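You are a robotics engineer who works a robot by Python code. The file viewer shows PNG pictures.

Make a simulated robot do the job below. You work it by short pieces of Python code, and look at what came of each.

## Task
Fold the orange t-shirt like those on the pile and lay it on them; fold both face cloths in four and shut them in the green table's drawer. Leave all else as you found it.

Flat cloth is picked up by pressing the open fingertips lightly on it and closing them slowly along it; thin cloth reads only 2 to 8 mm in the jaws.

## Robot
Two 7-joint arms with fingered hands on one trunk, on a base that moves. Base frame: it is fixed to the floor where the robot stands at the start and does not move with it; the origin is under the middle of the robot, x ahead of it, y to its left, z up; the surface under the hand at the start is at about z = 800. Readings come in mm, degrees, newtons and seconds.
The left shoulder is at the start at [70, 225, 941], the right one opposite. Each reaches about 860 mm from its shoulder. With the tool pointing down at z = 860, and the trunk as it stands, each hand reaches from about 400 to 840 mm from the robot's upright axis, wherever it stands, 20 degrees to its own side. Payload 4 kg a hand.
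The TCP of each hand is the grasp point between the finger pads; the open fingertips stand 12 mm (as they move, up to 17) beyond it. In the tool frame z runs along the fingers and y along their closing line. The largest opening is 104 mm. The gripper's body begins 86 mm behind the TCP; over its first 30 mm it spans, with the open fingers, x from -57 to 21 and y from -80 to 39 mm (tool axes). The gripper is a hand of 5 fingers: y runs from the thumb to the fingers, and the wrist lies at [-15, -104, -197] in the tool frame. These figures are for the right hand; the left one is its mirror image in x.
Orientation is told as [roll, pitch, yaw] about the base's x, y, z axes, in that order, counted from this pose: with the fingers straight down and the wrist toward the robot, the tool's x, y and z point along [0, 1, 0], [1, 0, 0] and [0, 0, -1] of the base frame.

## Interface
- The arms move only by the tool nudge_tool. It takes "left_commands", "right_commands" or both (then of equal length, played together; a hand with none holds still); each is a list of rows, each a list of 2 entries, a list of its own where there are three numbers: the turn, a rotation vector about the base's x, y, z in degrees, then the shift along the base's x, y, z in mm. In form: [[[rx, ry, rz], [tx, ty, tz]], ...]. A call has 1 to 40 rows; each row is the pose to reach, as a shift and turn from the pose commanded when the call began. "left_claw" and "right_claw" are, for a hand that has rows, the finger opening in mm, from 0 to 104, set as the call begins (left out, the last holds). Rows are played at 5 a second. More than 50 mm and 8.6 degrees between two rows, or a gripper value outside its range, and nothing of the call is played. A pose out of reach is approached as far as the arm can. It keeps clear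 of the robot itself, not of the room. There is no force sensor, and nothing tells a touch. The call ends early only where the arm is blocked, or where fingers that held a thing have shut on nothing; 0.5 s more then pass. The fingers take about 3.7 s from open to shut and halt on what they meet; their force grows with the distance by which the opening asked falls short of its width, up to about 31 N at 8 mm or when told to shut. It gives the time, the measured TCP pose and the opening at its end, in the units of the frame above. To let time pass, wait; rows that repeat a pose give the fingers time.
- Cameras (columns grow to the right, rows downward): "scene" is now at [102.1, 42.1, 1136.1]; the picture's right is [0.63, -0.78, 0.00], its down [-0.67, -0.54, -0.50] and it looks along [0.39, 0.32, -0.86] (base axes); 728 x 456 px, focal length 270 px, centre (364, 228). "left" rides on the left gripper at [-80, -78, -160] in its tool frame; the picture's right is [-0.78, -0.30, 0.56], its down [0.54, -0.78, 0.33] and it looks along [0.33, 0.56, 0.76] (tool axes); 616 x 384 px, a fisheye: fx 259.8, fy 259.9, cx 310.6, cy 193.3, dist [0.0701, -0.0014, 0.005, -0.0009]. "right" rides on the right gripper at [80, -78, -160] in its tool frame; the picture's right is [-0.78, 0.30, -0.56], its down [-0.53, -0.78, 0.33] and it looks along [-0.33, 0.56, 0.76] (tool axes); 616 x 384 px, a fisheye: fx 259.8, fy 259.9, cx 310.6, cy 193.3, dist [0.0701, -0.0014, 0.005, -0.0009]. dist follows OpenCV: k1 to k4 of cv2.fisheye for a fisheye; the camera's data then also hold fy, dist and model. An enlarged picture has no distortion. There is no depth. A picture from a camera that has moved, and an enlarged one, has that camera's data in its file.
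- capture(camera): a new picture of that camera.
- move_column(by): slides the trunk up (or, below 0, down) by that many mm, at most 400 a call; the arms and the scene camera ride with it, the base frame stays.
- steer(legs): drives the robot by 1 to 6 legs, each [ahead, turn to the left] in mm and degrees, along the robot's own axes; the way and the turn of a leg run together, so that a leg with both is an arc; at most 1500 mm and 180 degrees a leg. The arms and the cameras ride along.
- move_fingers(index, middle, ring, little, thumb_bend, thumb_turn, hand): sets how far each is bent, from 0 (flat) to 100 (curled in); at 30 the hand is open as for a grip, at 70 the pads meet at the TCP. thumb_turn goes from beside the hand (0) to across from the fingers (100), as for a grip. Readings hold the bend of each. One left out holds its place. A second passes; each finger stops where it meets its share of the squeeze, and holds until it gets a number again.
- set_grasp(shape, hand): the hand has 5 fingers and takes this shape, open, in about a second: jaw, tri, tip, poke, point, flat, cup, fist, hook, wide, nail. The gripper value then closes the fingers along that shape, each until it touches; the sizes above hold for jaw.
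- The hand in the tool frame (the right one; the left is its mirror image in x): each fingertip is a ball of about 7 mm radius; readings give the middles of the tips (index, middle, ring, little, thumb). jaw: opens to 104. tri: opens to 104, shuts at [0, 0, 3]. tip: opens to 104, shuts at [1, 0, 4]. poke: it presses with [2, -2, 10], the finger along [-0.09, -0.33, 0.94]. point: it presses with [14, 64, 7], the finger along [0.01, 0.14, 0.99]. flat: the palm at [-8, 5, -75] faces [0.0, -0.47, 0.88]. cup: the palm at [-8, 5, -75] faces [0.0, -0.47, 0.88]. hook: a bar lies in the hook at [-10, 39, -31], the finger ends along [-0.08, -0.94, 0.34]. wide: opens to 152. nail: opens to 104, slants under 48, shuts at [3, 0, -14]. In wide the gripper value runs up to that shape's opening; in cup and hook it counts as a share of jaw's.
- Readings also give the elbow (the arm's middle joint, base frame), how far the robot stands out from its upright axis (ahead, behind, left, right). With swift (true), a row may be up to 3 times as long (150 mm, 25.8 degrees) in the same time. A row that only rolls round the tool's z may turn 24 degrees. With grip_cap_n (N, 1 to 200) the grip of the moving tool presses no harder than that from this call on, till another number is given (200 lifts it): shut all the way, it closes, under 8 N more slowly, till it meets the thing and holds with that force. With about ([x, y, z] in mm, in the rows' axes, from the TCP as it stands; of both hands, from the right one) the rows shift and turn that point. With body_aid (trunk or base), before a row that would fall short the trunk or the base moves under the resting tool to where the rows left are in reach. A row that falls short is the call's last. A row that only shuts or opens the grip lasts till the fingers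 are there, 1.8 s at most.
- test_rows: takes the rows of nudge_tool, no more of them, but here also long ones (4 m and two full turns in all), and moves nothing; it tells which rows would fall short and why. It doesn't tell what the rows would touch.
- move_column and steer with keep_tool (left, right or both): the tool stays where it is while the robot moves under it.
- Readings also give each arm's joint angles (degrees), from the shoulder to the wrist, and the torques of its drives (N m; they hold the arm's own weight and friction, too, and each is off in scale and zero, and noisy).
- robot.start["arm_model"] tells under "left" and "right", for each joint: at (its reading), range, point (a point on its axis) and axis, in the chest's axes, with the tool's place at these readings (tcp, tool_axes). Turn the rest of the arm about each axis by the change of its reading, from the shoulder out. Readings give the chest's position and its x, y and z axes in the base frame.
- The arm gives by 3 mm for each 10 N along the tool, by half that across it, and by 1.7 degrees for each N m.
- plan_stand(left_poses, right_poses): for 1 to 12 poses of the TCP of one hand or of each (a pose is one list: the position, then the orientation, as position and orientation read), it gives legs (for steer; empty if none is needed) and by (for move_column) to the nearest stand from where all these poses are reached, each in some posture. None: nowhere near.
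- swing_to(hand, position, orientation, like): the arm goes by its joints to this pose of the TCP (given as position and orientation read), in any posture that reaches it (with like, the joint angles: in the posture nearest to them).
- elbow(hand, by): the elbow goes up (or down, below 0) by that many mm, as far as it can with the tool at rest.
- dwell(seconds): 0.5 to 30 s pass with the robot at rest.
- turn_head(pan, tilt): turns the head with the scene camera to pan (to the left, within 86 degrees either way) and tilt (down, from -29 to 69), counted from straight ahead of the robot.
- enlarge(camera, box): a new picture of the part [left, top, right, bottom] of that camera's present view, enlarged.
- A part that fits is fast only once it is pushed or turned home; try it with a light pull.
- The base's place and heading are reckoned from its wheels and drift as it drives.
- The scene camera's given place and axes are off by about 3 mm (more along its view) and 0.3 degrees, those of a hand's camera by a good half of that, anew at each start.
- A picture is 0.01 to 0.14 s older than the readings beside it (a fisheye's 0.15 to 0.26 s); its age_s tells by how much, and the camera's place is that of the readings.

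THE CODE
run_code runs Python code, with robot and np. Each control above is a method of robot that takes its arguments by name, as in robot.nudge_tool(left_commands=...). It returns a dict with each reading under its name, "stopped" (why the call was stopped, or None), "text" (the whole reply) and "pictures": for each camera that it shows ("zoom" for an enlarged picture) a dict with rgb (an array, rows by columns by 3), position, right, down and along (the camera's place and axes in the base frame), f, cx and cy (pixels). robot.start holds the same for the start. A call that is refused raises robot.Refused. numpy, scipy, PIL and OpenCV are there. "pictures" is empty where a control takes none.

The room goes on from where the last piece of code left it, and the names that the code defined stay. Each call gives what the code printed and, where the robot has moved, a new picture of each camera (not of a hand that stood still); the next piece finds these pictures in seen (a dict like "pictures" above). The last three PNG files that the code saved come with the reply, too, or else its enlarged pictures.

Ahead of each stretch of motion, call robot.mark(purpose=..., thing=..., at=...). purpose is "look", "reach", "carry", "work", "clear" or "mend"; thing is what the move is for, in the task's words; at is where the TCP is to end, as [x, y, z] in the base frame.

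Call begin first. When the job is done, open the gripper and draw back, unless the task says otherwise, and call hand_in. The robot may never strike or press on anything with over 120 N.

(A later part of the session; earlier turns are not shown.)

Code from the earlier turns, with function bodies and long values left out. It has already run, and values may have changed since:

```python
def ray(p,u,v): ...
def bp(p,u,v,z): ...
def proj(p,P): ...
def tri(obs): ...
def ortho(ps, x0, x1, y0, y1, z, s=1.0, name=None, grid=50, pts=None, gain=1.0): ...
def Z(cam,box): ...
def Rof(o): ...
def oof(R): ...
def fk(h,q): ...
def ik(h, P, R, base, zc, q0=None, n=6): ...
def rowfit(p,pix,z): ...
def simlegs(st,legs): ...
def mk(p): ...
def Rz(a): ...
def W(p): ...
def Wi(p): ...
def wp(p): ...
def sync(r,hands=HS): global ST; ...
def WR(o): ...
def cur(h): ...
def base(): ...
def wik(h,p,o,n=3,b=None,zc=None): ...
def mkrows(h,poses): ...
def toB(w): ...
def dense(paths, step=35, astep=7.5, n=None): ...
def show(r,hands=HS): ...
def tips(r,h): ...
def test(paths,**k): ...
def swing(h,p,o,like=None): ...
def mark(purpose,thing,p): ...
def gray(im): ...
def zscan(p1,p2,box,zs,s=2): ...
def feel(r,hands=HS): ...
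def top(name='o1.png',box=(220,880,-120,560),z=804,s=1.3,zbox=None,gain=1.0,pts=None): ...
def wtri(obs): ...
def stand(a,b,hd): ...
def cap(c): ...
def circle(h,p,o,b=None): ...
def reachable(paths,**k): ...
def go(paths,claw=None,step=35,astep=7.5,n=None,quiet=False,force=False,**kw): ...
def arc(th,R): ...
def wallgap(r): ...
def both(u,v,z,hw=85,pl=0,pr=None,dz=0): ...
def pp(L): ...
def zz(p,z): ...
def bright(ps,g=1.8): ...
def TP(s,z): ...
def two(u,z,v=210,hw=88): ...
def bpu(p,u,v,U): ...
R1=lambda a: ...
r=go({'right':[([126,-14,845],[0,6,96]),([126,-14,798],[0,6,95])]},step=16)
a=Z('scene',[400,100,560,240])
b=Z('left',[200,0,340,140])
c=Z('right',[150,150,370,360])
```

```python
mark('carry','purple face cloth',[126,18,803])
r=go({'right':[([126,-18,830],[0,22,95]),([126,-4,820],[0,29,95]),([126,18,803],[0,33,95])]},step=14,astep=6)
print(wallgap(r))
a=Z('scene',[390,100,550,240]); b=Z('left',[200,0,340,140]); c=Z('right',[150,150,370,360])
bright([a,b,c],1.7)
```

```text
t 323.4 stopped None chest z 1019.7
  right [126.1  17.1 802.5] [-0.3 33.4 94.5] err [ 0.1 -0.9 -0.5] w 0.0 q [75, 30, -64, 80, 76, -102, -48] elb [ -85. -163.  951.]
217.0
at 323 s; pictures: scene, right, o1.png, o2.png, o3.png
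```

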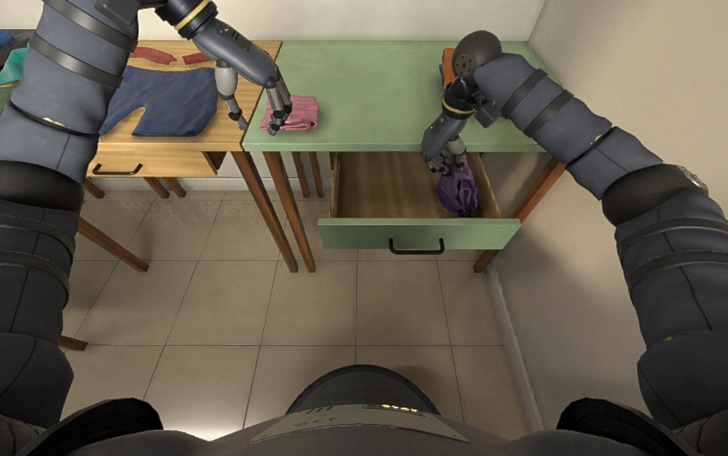

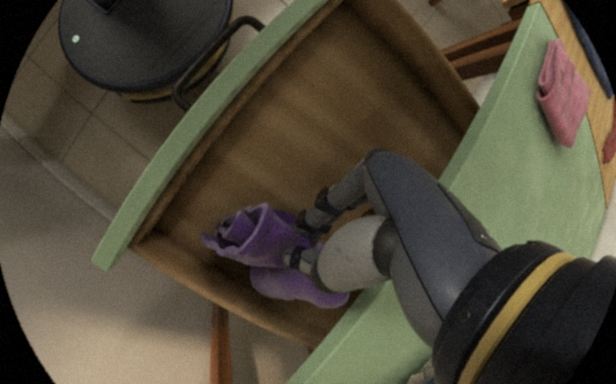

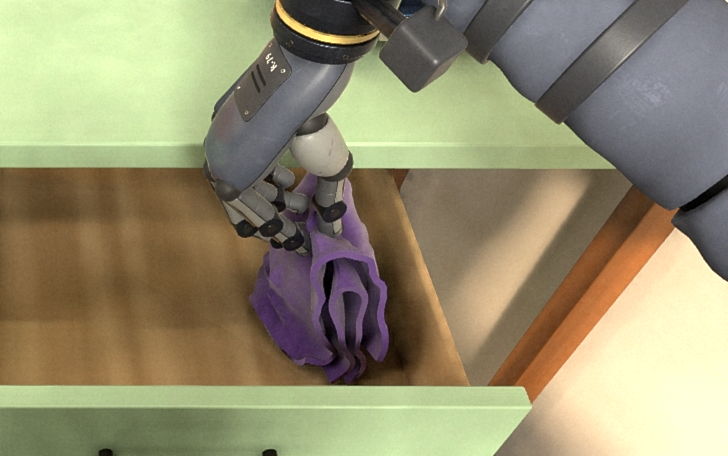

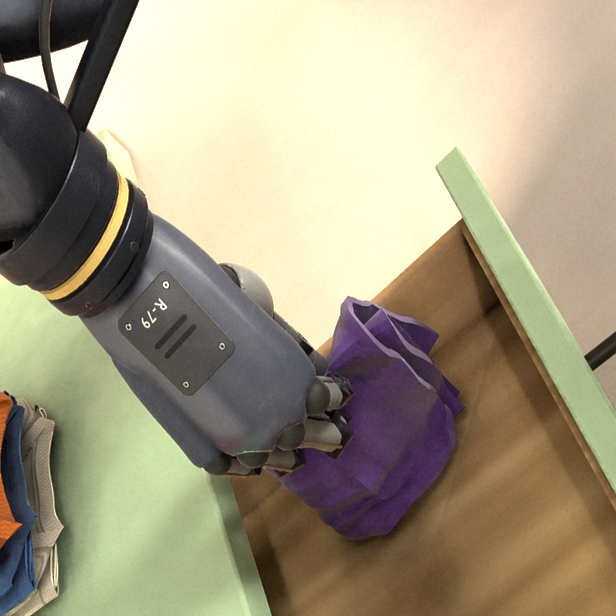

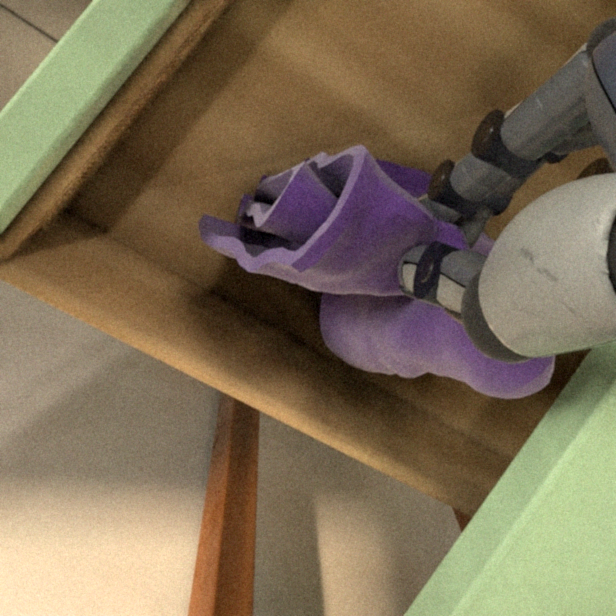

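```python
print('left far low', wtri([(a,252,300),(b,362,540)]))
print('left near low', wtri([(a,300,364),(b,453,445)]))
print('inner left low', wtri([(a,333,381),(b,456,418)]))
print('inner right low', wtri([(a,350,384),(b,465,408)]))
print('outer top near', wtri([(a,340,255),(b,349,298),(c,360,148)]))
print('inner top near', wtri([(a,350,291),(b,383,310),(c,303,165)]))
print('outer right low', wtri([(a,381,359),(b,438,336),(c,203,218)]))
wb=wp(b)
for px in [(362,540),(385,533),(420,492),(453,445)]: print(R1(bp(wb,*px,688)))
wa=wp(a)
for px in [(252,300),(270,335),(300,364)]: print(R1(bp(wa,*px,688)))
a2=Z('scene',[425,160,495,225]); bright([a2],2.3)
```

```text
left far low ([183.3, 21.9, 682.8], [9.6, 9.6])
left near low ([100.5, 1.7, 690.2], [1.2, 1.2])
inner left low ([93.0, -25.5, 680.2], [1.9, 1.9])
inner right low ([88.2, -36.1, 677.1], [2.4, 2.4])
outer top near ([78.9, 20.5, 830.6], [4.8, 4.1, 3.7])
inner top near ([74.8, 5.3, 801.6], [3.5, 2.7, 2.9])
outer right low ([70.8, -40.5, 731.5], [1.4, 0.7, 1.8])
[189.6  16.6 688. ]
[171.2  24.2 688. ]
[136.3  13.7 688. ]
[102.   -1.8 688. ]
[166.8  30.  688. ]
[129.8  20.7 688. ]
[101.    1.7 688. ]
at 323 s; pictures: o1.png
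```

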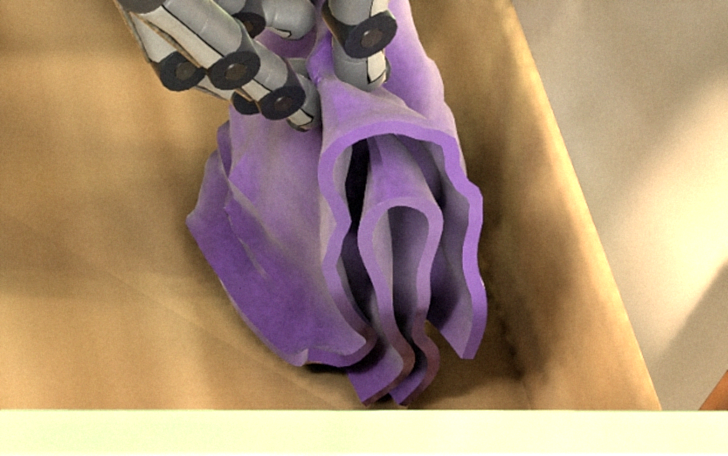

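```python
mark('mend','purple face cloth',[126,-14,818])
O=[0,30,97]
P=[([126,2,850],O),([126,-50,893],O),([126,-108,890],O),([126,-106,858],O),([126,-60,842],O),([126,-14,818],[0,33,97])]
print([circle('right',p,o)[2] for p,o in P])
r=go({'right':P},step=25)
print(wallgap(r))
a=Z('scene',[410,100,570,240]); b=Z('left',[200,0,340,140]); c=Z('right',[150,150,370,360])
bright([a,b,c],1.7)
```

```text
[178, 154, 128, 125, 144, 173]
t 326.8 stopped None chest z 1019.8
  right [126.1 -14.4 817.1] [-0.3 33.  96.8] err [ 0.1 -0.4 -0.9] w 0.0 q [83, 37, -75, 81, 86, -97, -52] elb [ -95. -192.  991.]
188.0
at 327 s; pictures: scene, right, o1.png, o2.png, o3.png
```

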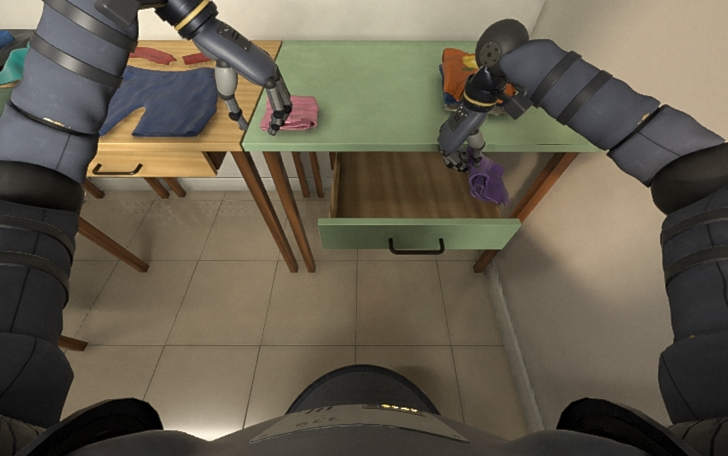

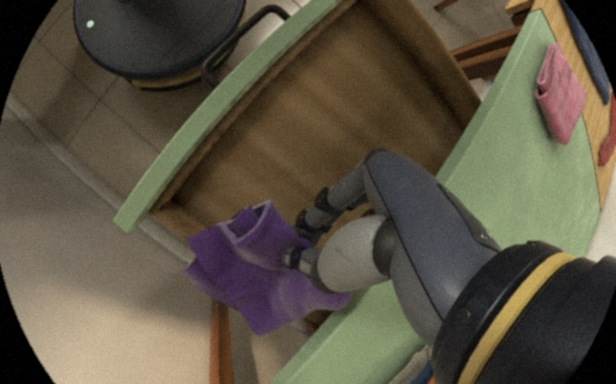

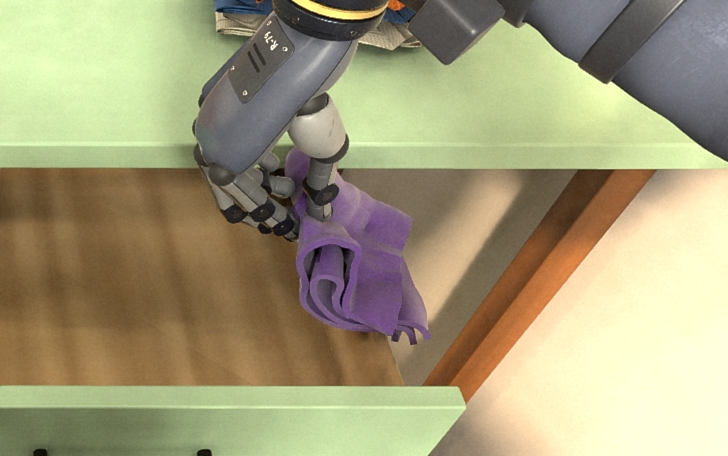

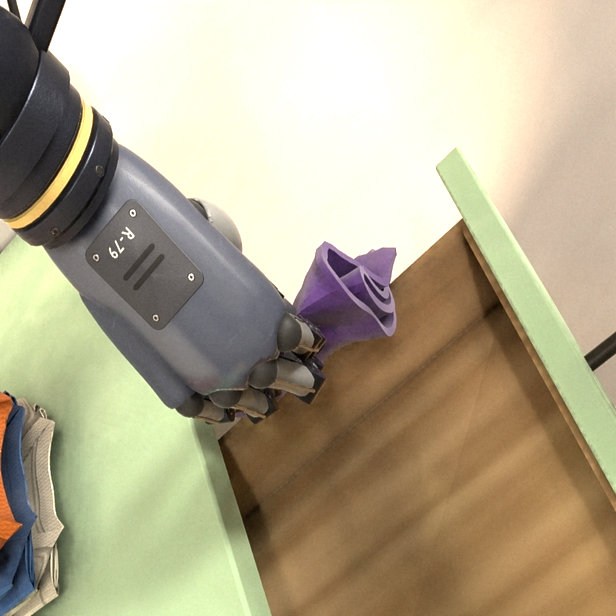

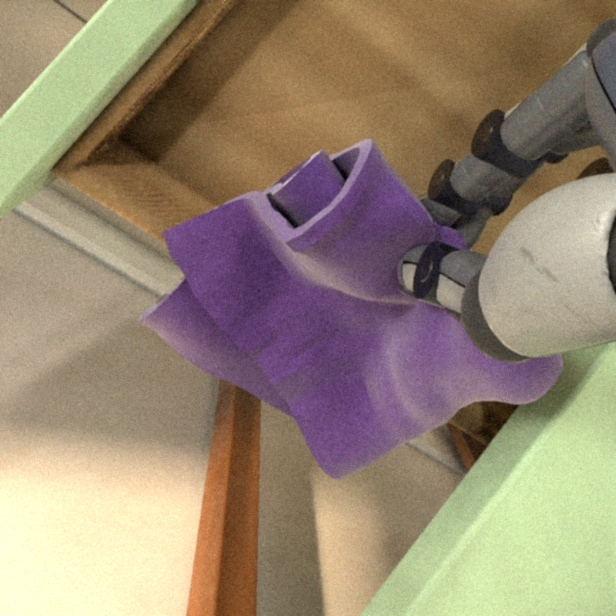

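```python
mark('carry','purple face cloth',[126,72,716])
P=[([126,16,786],[0,36,96]),([126,44,754],[0,39,95]),([126,64,732],[0,41,94]),([126,72,716],[0,42,94])]
r=go({'right':P},step=20)
print(wallgap(r)); print(tips(r,'right'))
a=Z('scene',[380,120,540,240]); c=Z('right',[120,150,370,384])
bright([a,c],1.7)
```

```text
t 329.0 stopped None chest z 1019.8
  right [126.   71.8 715.6] [ 0.1 42.  93.7] err [ 0.  -0.2 -0.4] w 0.0 q [76, 21, -83, 73, 74, -92, -41] elb [ -65. -108.  946.]
272.0
[[120.2  71.2 709.1]
 [131.6  72.7 707.4]
 [153.5  73.5 715.9]
 [167.3  84.9 722.7]
 [124.   59.3 722.5]]
at 329 s; pictures: scene, right, o1.png, o2.png
```

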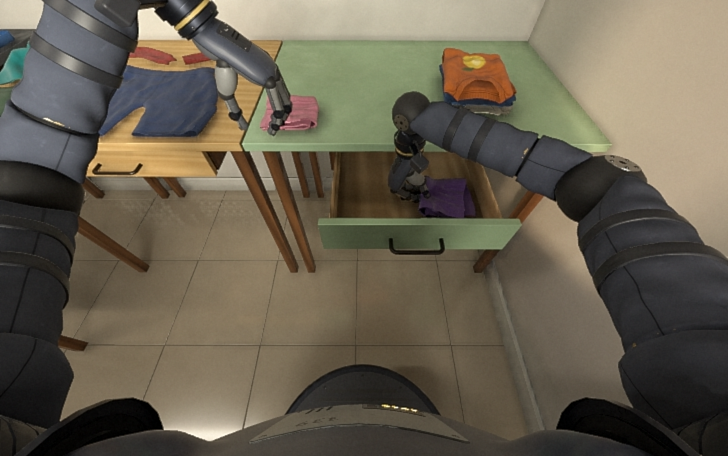

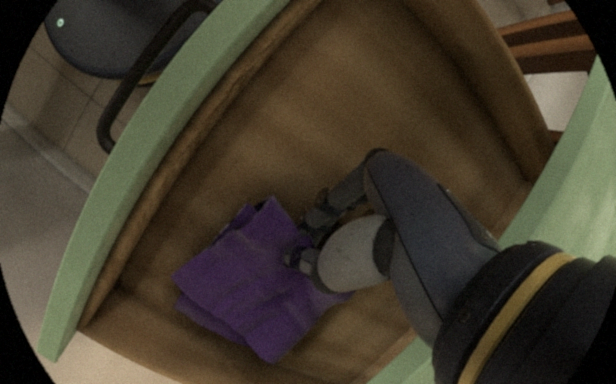

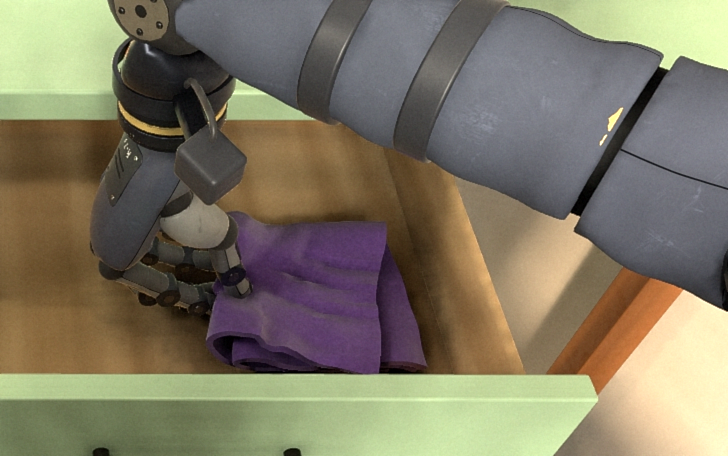

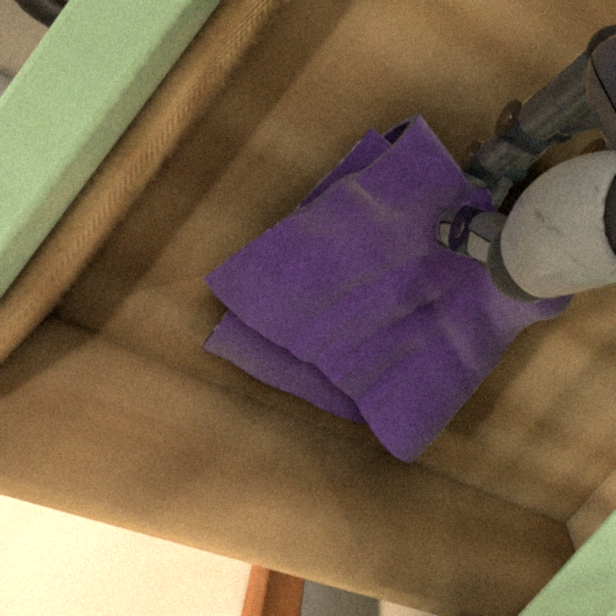

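```python
mark('clear','purple face cloth',[126,108,745])
r=go({'right':[([126,72,711],[0,42,94])]},n=1)
r=go({'right':[([126,72,711],[0,42,94])]},claw=24,n=1)
print(tips(r,'right'))
r=go({'right':[([126,92,716],[0,42,94]),([126,108,745],[0,40,94])]},step=12)
a=Z('scene',[380,120,540,240]); c=Z('right',[120,150,370,384])
bright([a,c],1.9)
```

```text
t 329.5 stopped None chest z 1019.9
  right [126.1  72.3 711.1] [ 0.  41.9 93.7] err [0.1 0.3 0.1] w 0.0 q [76, 20, -83, 73, 73, -92, -41] elb [ -65. -107.  944.]
t 330.8 stopped None chest z 1019.9
  right [126.1  71.3 712. ] [-0.2 41.9 93.5] err [ 0.1 -0.7  1. ] w 22.7 q [76, 21, -83, 73, 73, -92, -41] elb [ -65. -108.  944.]
[[119.   82.6 696.3]
 [136.6  83.3 698.3]
 [152.6  87.2 699.5]
 [166.9  98.  708.1]
 [126.9  54.6 722.9]]
t 332.3 stopped None chest z 1019.9
  right [125.5 108.3 744.4] [-0.1 40.3 93.7] err [-0.5  0.3 -0.6] w 22.0 q [79, 17, -82, 72, 76, -94, -39] elb [-56. -86. 960.]
at 332 s; pictures: scene, right, o1.png, o2.png
```

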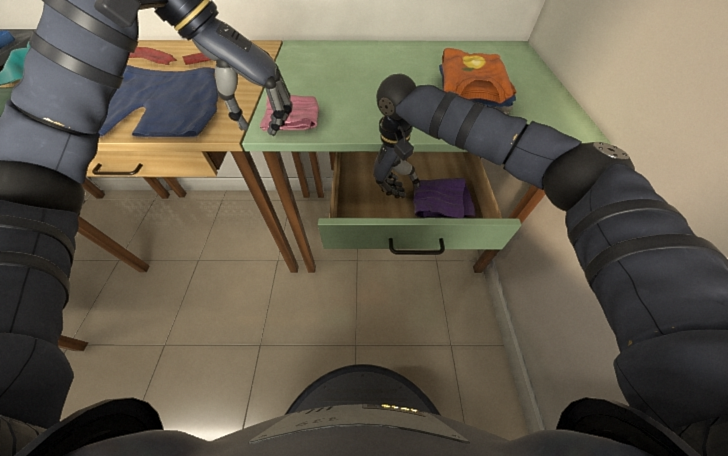

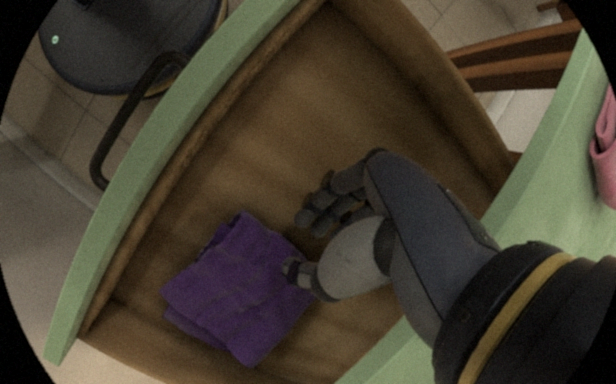

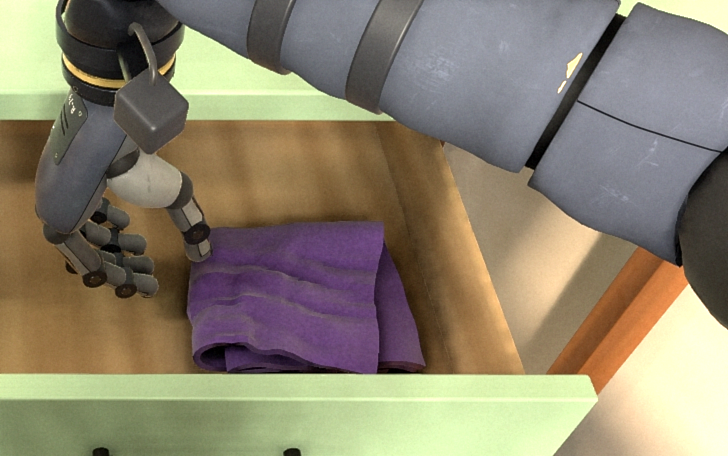

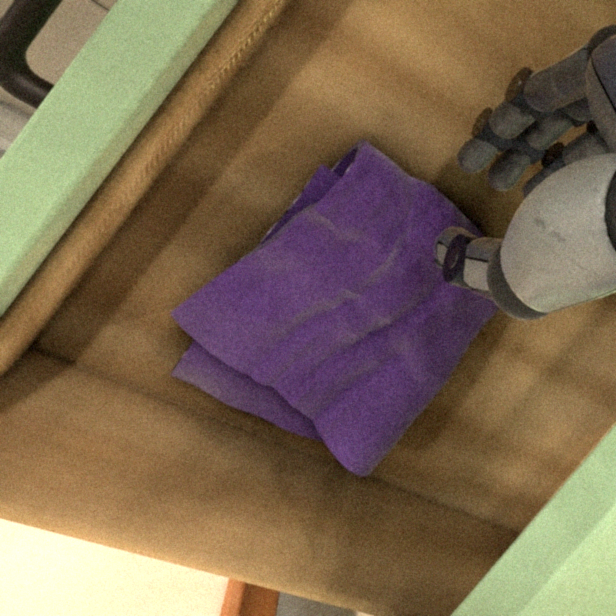

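```python
print('top near right', wtri([(a,378,373),(c,173,314)]))
print('inner near right', wtri([(a,425,366),(c,172,374)]))
print('far right', wtri([(a,383,223),(c,364,475)]))
print('near left', wtri([(a,196,350),(c,364,143)]))
print('inner near left', wtri([(a,226,368),(c,322,167)]))
wa=wp(a); print('far left', R1(bp(wa,195,232,700)))
p1=Z('scene',[245,80,335,145]); p2=Z('left',[190,265,300,375]); p3=Z('right',[540,60,616,220])
bright([p1,p2,p3],1.2)
```

```text
top near right ([63.6, -17.5, 712.3], [0.5, 0.5])
inner near right ([81.7, -55.9, 698.3], [1.6, 1.6])
far right ([180.4, -38.6, 728.1], [1.9, 1.9])
near left ([82.3, 92.5, 708.4], [0.9, 0.9])
inner near left ([75.4, 71.3, 700.2], [2.3, 2.3])
far left [194.8  82.8 700. ]
at 332 s; pictures: o1.png, o2.png, o3.png
```

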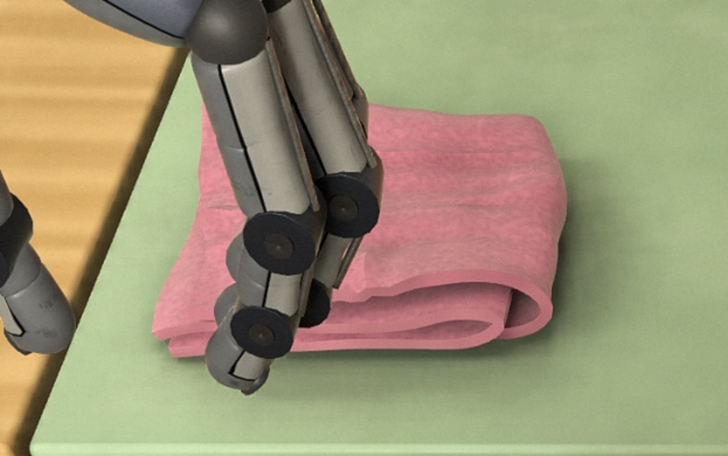

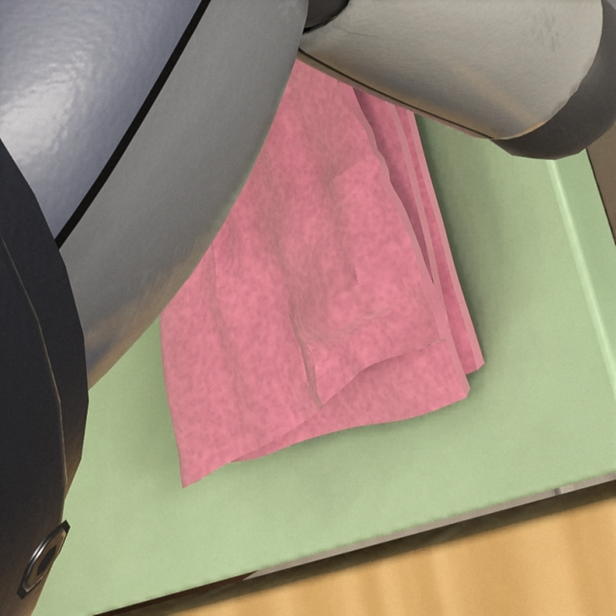

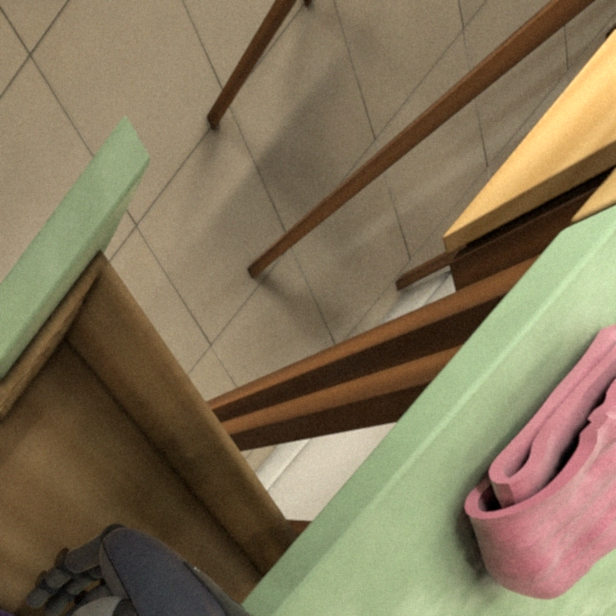

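```python
mark('work','purple face cloth',[97,-8,714])
O=[0,16,92]
r=go({'right':[([104,62,750],[0,27,93]),([89,22,738],O),([89,20,714],O)]},step=22)
print(tips(r,'right'))
r=go({'right':[([97,-8,714],O)]},step=8)
print(tips(r,'right'))
a=Z('scene',[380,120,540,240]); c=Z('right',[120,130,400,384])
bright([a,c],1.9)
```

```text
t 334.3 stopped None chest z 1019.6
  right [ 89.1  20.7 715.7] [-0.3 16.1 91.7] err [0.1 0.7 1.7] w 22.0 q [66, 43, -70, 88, 89, -79, -50] elb [-135. -223.  925.]
[[ 83.2  36.8 706.6]
 [ 99.1  37.6 707. ]
 [115.9  39.8 710.7]
 [130.7  45.4 722.8]
 [ 89.5   0.9 718.3]]
t 335.6 stopped None chest z 1019.6
  right [ 97.   -6.6 715.6] [-0.4 16.  91.8] err [0.  1.4 1.6] w 22.7 q [66, 45, -69, 86, 90, -80, -54] elb [-142. -232.  926.]
[[ 91.1   9.9 705.6]
 [107.   10.2 707. ]
 [123.9  12.6 710.6]
 [138.6  18.2 722.8]
 [ 97.5 -26.4 718.1]]
at 336 s; pictures: scene, right, o1.png, o2.png
```

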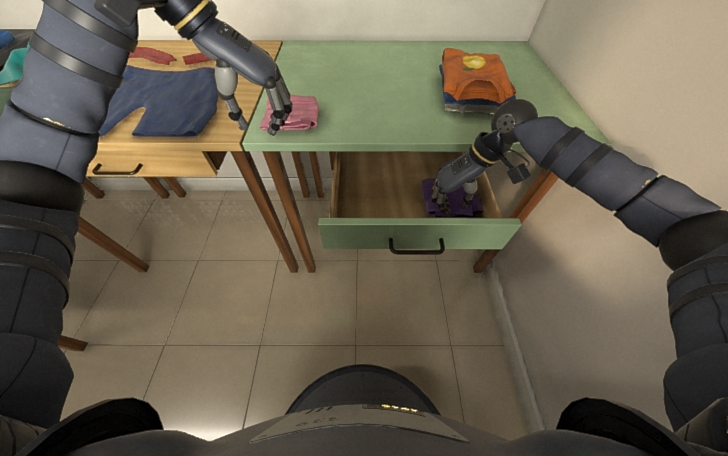

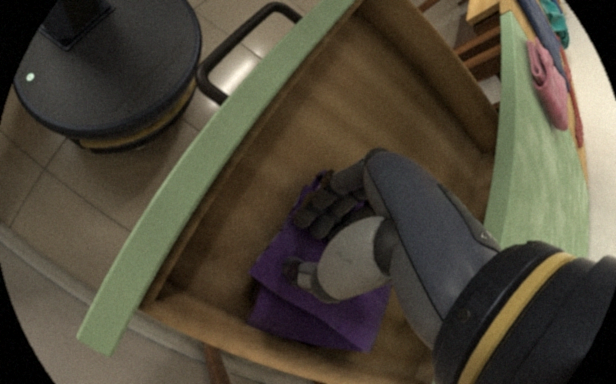

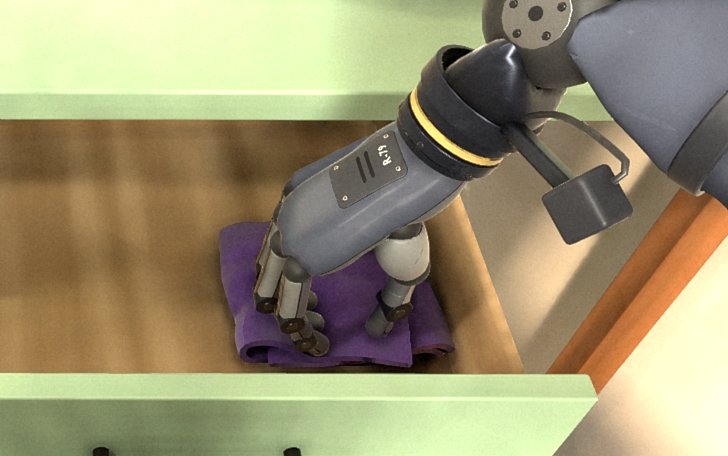

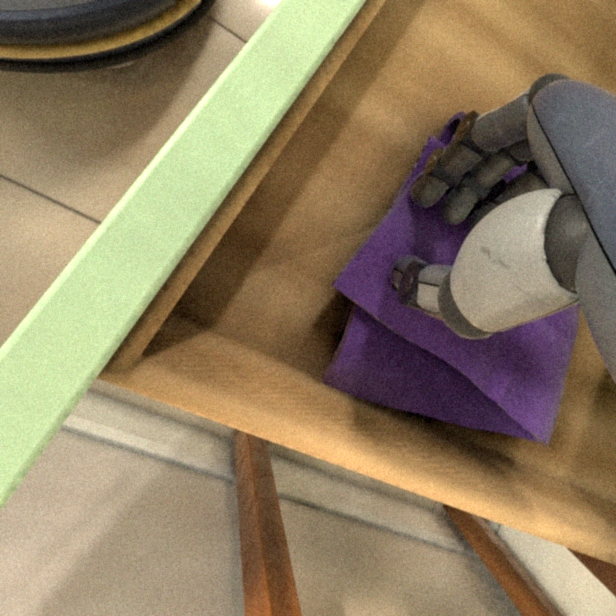

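```python
print('top near right', wtri([(a,411,366),(c,333,286)]))
print('inner near right', wtri([(a,454,348),(c,324,383)]))
wc=wp(c)
for z in (700,712,725): print(z, R1(bp(wc,548,443,z)))
print('near left', wtri([(a,241,352),(c,462,115)]))
a2=Z('scene',[415,190,495,225]); bright([a2],2.6)
```

```text
top near right ([78.2, -46.2, 698.4], [1.5, 1.5])
inner near right ([100.8, -83.0, 689.1], [2.2, 2.2])
700 [225.3 -64.6 700. ]
712 [212.2 -63.  712. ]
725 [198.  -61.3 725. ]
near left ([93.1, 60.5, 692.5], [0.2, 0.2])
at 336 s; pictures: o1.png
```

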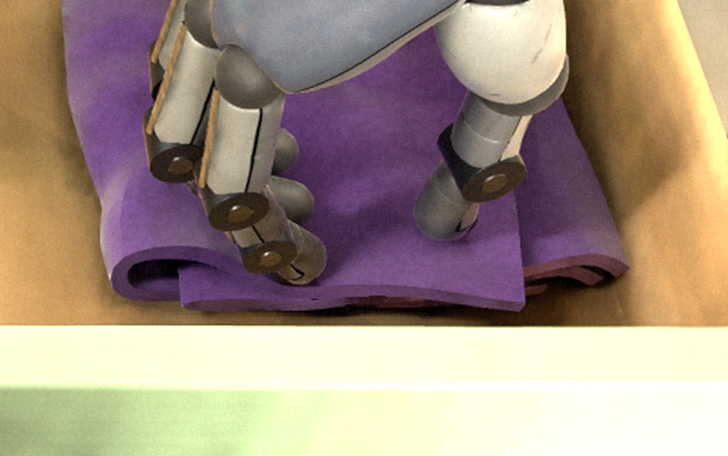

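```python
mark('work','purple face cloth',[107,-27,719])
r=go({'right':[([97,-8,719],O),([107,-27,719],O)]},step=7)
print(tips(r,'right'))
a=Z('scene',[410,170,510,230]); c=Z('right',[160,150,420,384])
bright([a,c],2.3)
```

```text
t 337.1 stopped None chest z 1019.5
  right [107.2 -27.  719.1] [-0.2 16.2 91.8] err [0.2 0.  0.1] w 22.3 q [67, 45, -68, 83, 91, -81, -58] elb [-142. -234.  930.]
[[101.2 -10.5 709. ]
 [116.7  -8.9 708.8]
 [135.4  -7.8 713.7]
 [148.8  -2.2 726.1]
 [107.6 -46.7 721.7]]
at 337 s; pictures: scene, right, o1.png, o2.png
```

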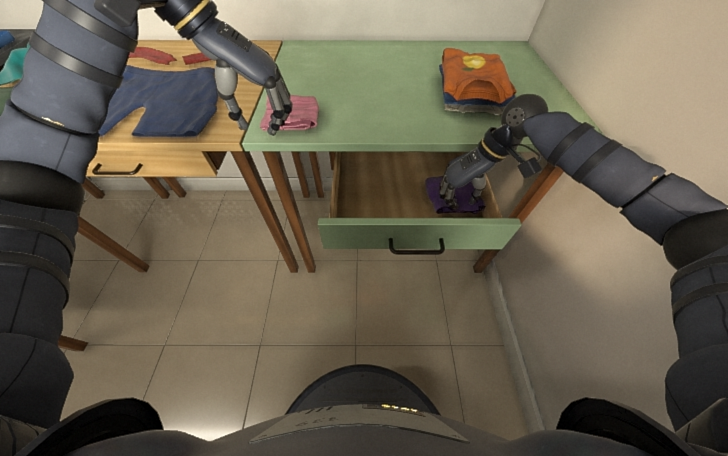

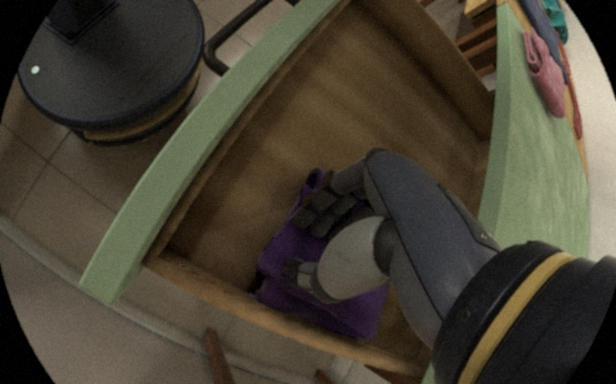

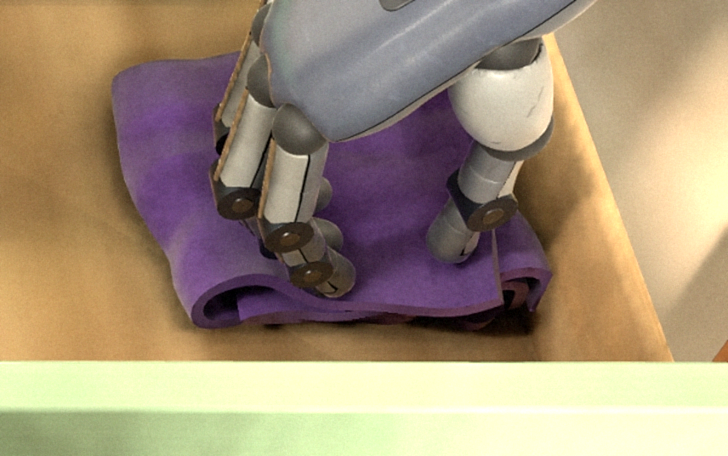

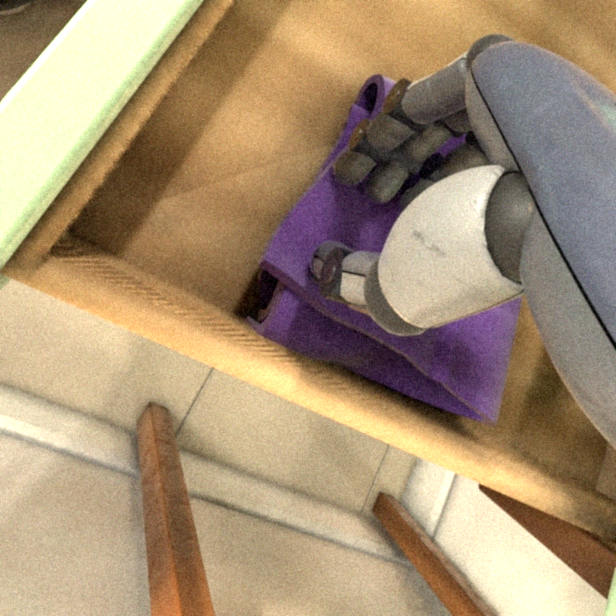

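```python
mark('mend','purple face cloth',[103,4,750])
r=go({'right':[([103,2,718],O)]},step=9)
r=go({'right':[([103,4,755],O)]},step=14)
a=Z('scene',[400,160,510,230]); c=Z('right',[160,150,420,384])
bright([a,c],2.3)
```

```text
t 338.4 stopped None chest z 1019.4
  right [103.2   1.5 718.4] [-0.2 16.3 91.7] err [ 0.2 -0.5  0.4] w 21.6 q [67, 43, -69, 85, 89, -81, -54] elb [-134. -223.  926.]
t 339.4 stopped None chest z 1019.2
  right [103.    3.3 754.5] [-0.2 16.3 91.8] err [-0.  -0.7 -0.5] w 22.0 q [71, 44, -69, 86, 92, -83, -52] elb [-130. -225.  943.]
at 339 s; pictures: scene, right, o1.png, o2.png
```

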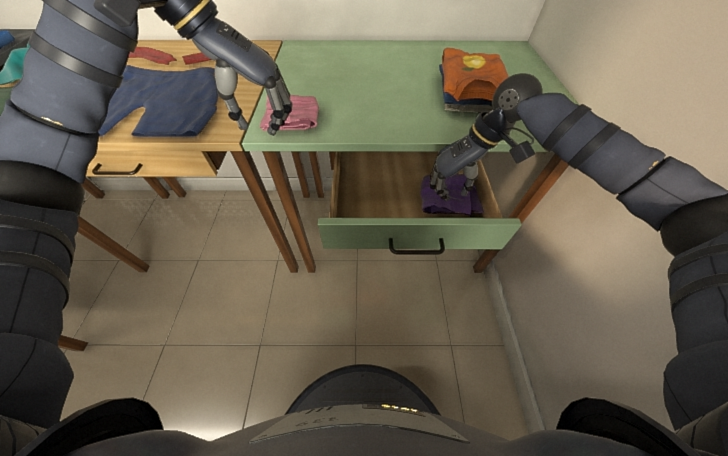

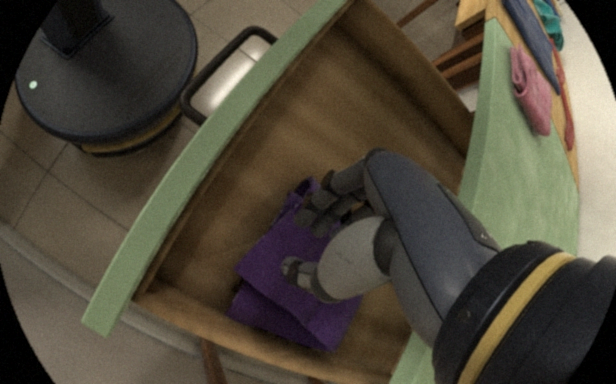

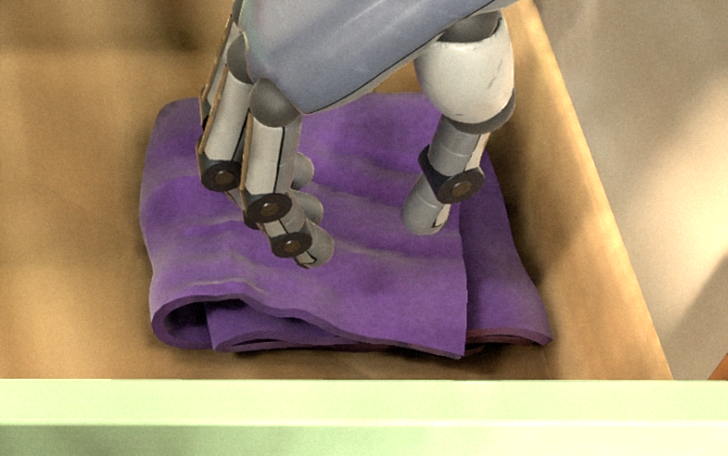

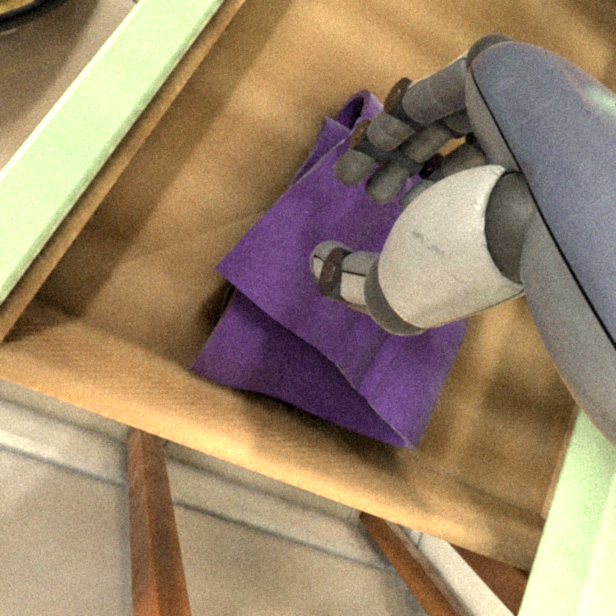

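```python
print('top near right', wtri([(a,463,357),(c,217,268)]))
print('inner near right', wtri([(a,552,339),(c,192,369)]))
print('inner near left', wtri([(a,213,347),(c,327,118)]))
print('fold near', wtri([(a,153,322),(c,365,91)]))
print('far right', wtri([(a,478,100),(c,417,449)]))
wc=wp(c); wa=wp(a)
for z in (698,706,714,722):
    print(z,[R1(bp(wc,*px,z))[:2] for px in [(270,312),(330,360),(360,397)]], [R1(bp(wa,*px,z))[:2] for px in [(466,300),(462,235)]])
```

```text
top near right ([82.0, -41.0, 699.7], [1.1, 1.1])
inner near right ([99.8, -83.2, 688.9], [2.1, 2.1])
inner near left ([92.4, 49.7, 690.6], [0.4, 0.4])
fold near ([100.9, 73.0, 695.6], [0.4, 0.4])
far right ([222.7, -74.3, 699.2], [2.1, 2.1])
698 [array([114.9, -48. ]), array([155.3, -54.7]), array([180.3, -63.7])] [array([112. , -47.8]), array([145.3, -53. ])]
706 [array([111.7, -47.3]), array([150.8, -53.8]), array([174.9, -62.5])] [array([105.3, -43.9]), array([138.1, -49. ])]
714 [array([108.6, -46.7]), array([146.2, -52.9]), array([169.5, -61.2])] [array([ 98.6, -39.9]), array([130.9, -45. ])]
722 [array([105.4, -46. ]), array([141.6, -52. ]), array([164.1, -60. ])] [array([ 91.8, -36. ]), array([123.6, -41. ])]
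at 339 s; pictures: none, as the robot has not moved
```

```python
mark('work','purple face cloth',[124,22,722])
O=[0,18,92]
r=go({'right':[([108,52,748],O),([111,66,728],O),([112,62,718.5],O)]},step=22)
print(tips(r,'right'))
r=go({'right':[([118,42,719.5],O),([124,22,722],O)]},step=7)
print(tips(r,'right'))
a=Z('scene',[400,160,510,230]); c=Z('right',[140,150,400,384])
bright([a,c],2.3)
```

```text
t 341.0 stopped None chest z 1019.3
  right [111.7  61.3 718.1] [-0.  18.  91.9] err [-0.3 -0.7 -0.4] w 22.0 q [69, 34, -72, 82, 86, -81, -47] elb [-104. -182.  925.]
[[106.3  78.3 709. ]
 [121.5  79.4 707.7]
 [139.8  80.4 712. ]
 [153.2  86.4 724.2]
 [112.1  41.7 721.3]]
t 342.8 stopped None chest z 1019.2
  right [124.3  21.8 721.2] [ 0.1 18.  91.8] err [ 0.3 -0.2 -0.8] w 22.0 q [69, 37, -70, 79, 88, -82, -53] elb [-112. -197.  928.]
[[118.9  38.8 712.1]
 [134.1  39.9 710.8]
 [152.5  40.8 715.1]
 [165.9  46.7 727.2]
 [124.7   2.1 724.4]]
at 343 s; pictures: scene, right, o1.png, o2.png
```

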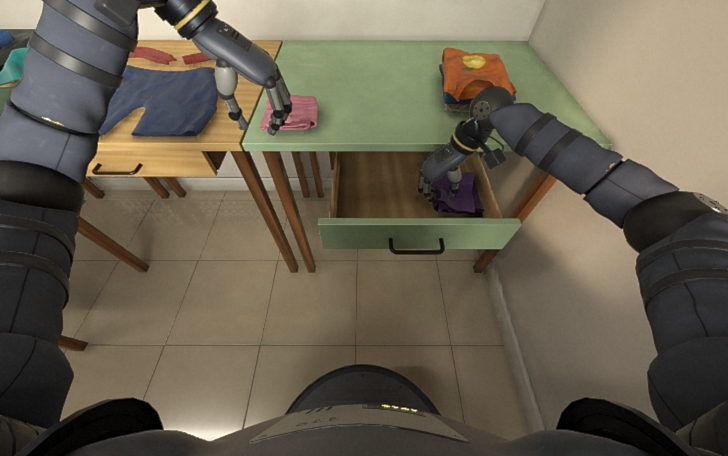

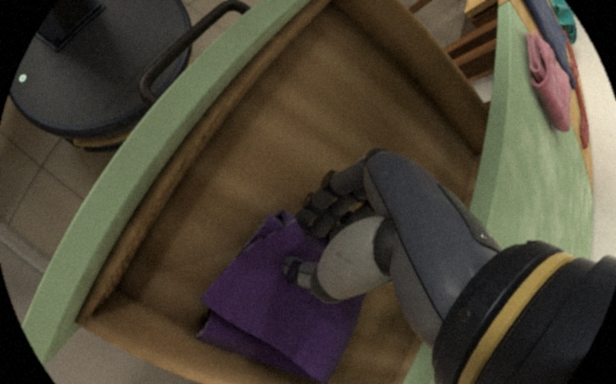

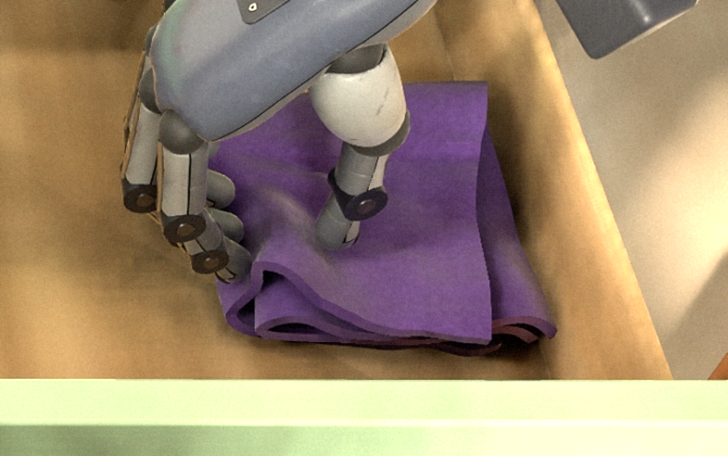

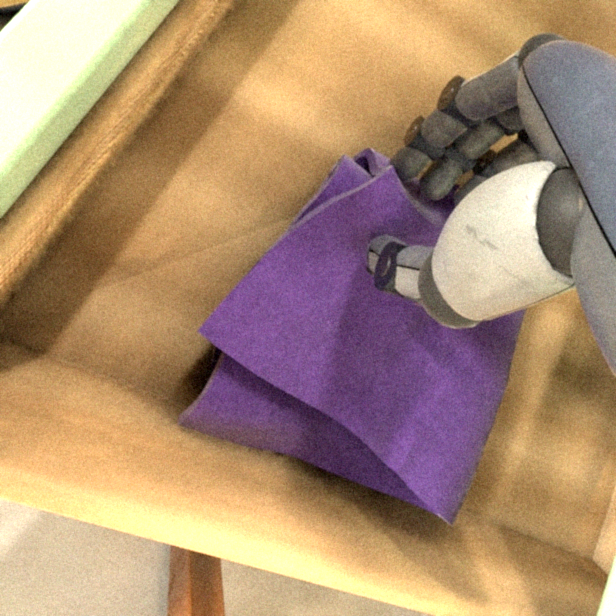

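```python
r=go({'right':[([124,26,756],O)]},step=12)
a=Z('scene',[400,160,510,230]); c=Z('right',[140,150,400,384])
bright([a,c],2.3)
```

```text
t 343.8 stopped None chest z 1019.4
  right [123.6  25.6 755.4] [-0.  18.  91.9] err [-0.4 -0.4 -0.6] w 22.0 q [73, 38, -70, 80, 90, -85, -51] elb [-108. -198.  945.]
at 344 s; pictures: scene, right, o1.png, o2.png
```

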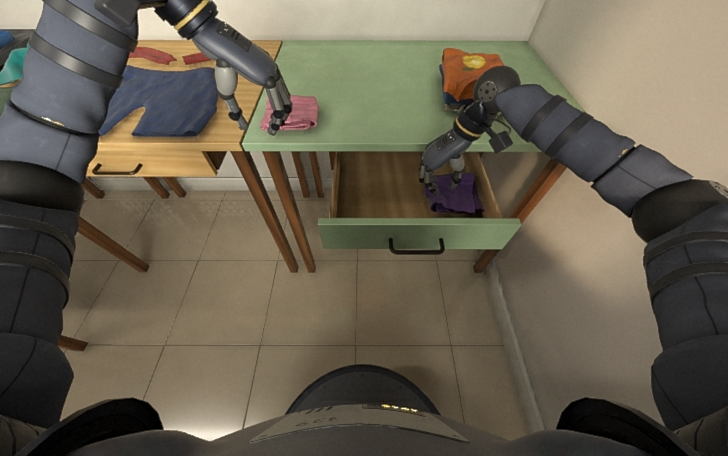

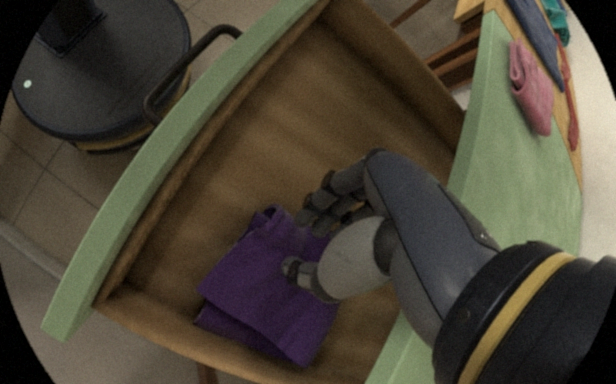

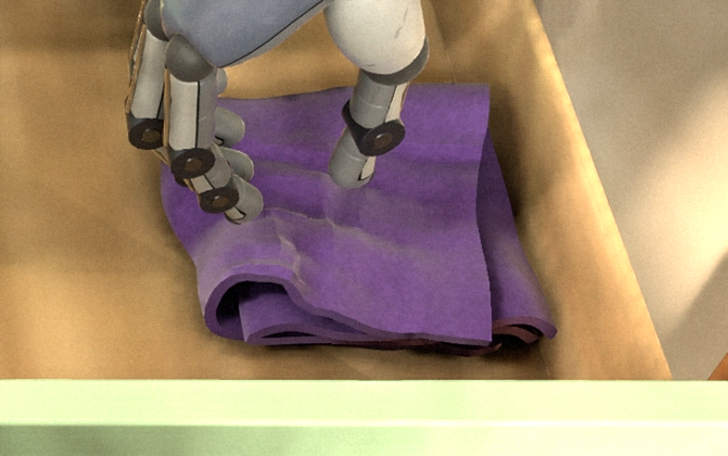

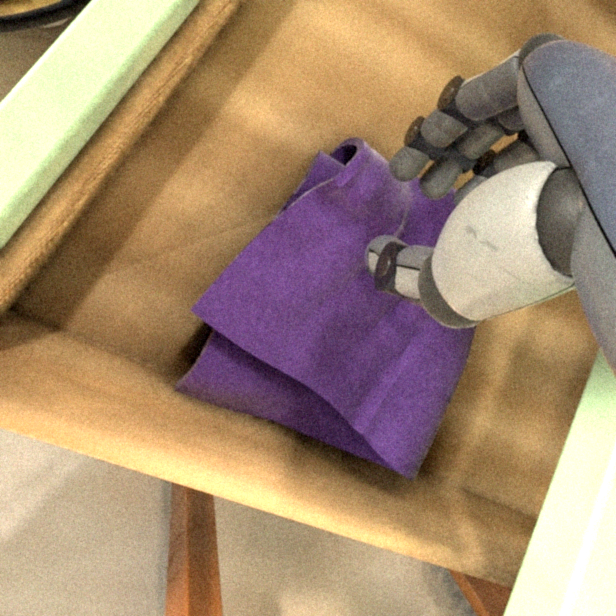

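```python
print('top near right', wtri([(a,490,343),(c,192,312)]))
print('inner near right', wtri([(a,557,334),(c,175,389)]))
print('inner near left', wtri([(a,247,342),(c,320,150)]))
print('fold near', wtri([(a,206,318),(c,358,139)]))
print('far right', wtri([(a,489,85),(c,414,476)]))
print('arch', wtri([(a,285,280),(c,338,183)]))
wa=wp(a); print('far left', R1(bp(wa,165,110,700)), R1(bp(wa,161,190,697)))
```

```text
top near right ([82.7, -50.2, 707.9], [2.5, 2.5])
inner near right ([95.9, -81.6, 698.0], [2.4, 2.4])
inner near left ([94.3, 36.0, 691.3], [1.0, 1.0])
fold near ([107.6, 51.0, 690.5], [0.4, 0.4])
far right ([216.6, -75.5, 710.4], [0.8, 0.8])
arch ([105.9, 24.8, 713.9], [1.6, 1.6])
far left [210.6  57.2 700. ] [168.1  62.8 697. ]
at 344 s; pictures: none, as the robot has not moved
```

```python
print(circle('right',[70,0,900],[0,18,88]))
mark('clear','purple face cloth',[70,0,900])
r=go({'right':[([112,22,820],[0,18,91]),([70,0,900],[0,18,88])]})
print(wallgap(r), r['robot x, y, heading'], r['stands out'])
mark('reach','pink face cloth',[190,392,950])
r=robot.steer(legs=[[120,0]]); sync(r); show(r); print(r['robot x, y, heading'], wallgap(r))
```

```text
(469, 218, 119)
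t 345.3 stopped None chest z 1018.5
  right [ 69.7  -0.9 899.7] [-0.1 18.2 87.9] err [-0.3 -0.9 -0.3] w 22.0 q [84, 46, -64, 93, 99, -97, -38] elb [-127. -236. 1004.]
144.0 [-483.4, 99.7, 14.2] [590.0, 270.0, 480.0, 530.0]
t 346.9 stopped None chest z 1018.5
  left [191.7 392.3 948.6] [ -0.2   9.7 -85.2] err [0. 0. 0.] w 28.4 q [77, 35, -43, 89, 95, -107, -32] elb [ 10. 619. 972.]
  right [192.8   1.8 898.4] [ 0.  18.2 88. ] err [0. 0. 0.] w 22.0 q [84, 46, -64, 93, 99, -97, -38] elb [  -5. -233. 1004.]
[-363.7, 127.1, 14.4] 147.0
at 347 s; pictures: scene, right, left
```

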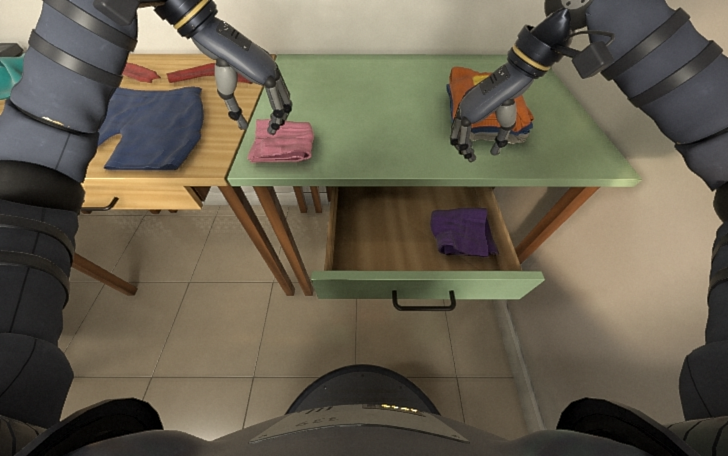

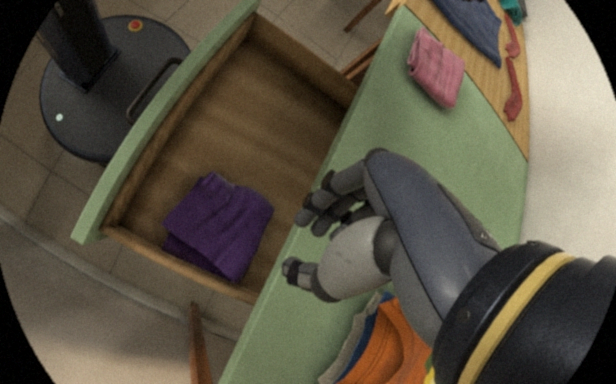

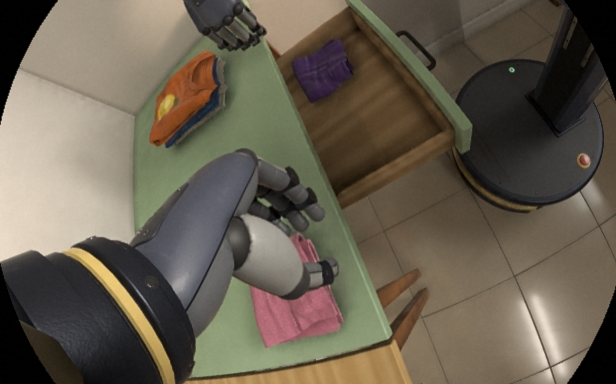

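```python
a=Z('scene',[235,110,330,175]); b=Z('left',[235,215,365,355]); c=Z('right',[390,20,480,120])
bright([a,b,c],1.1)
```

```text
at 347 s; pictures: o1.png, o2.png, o3.png
```

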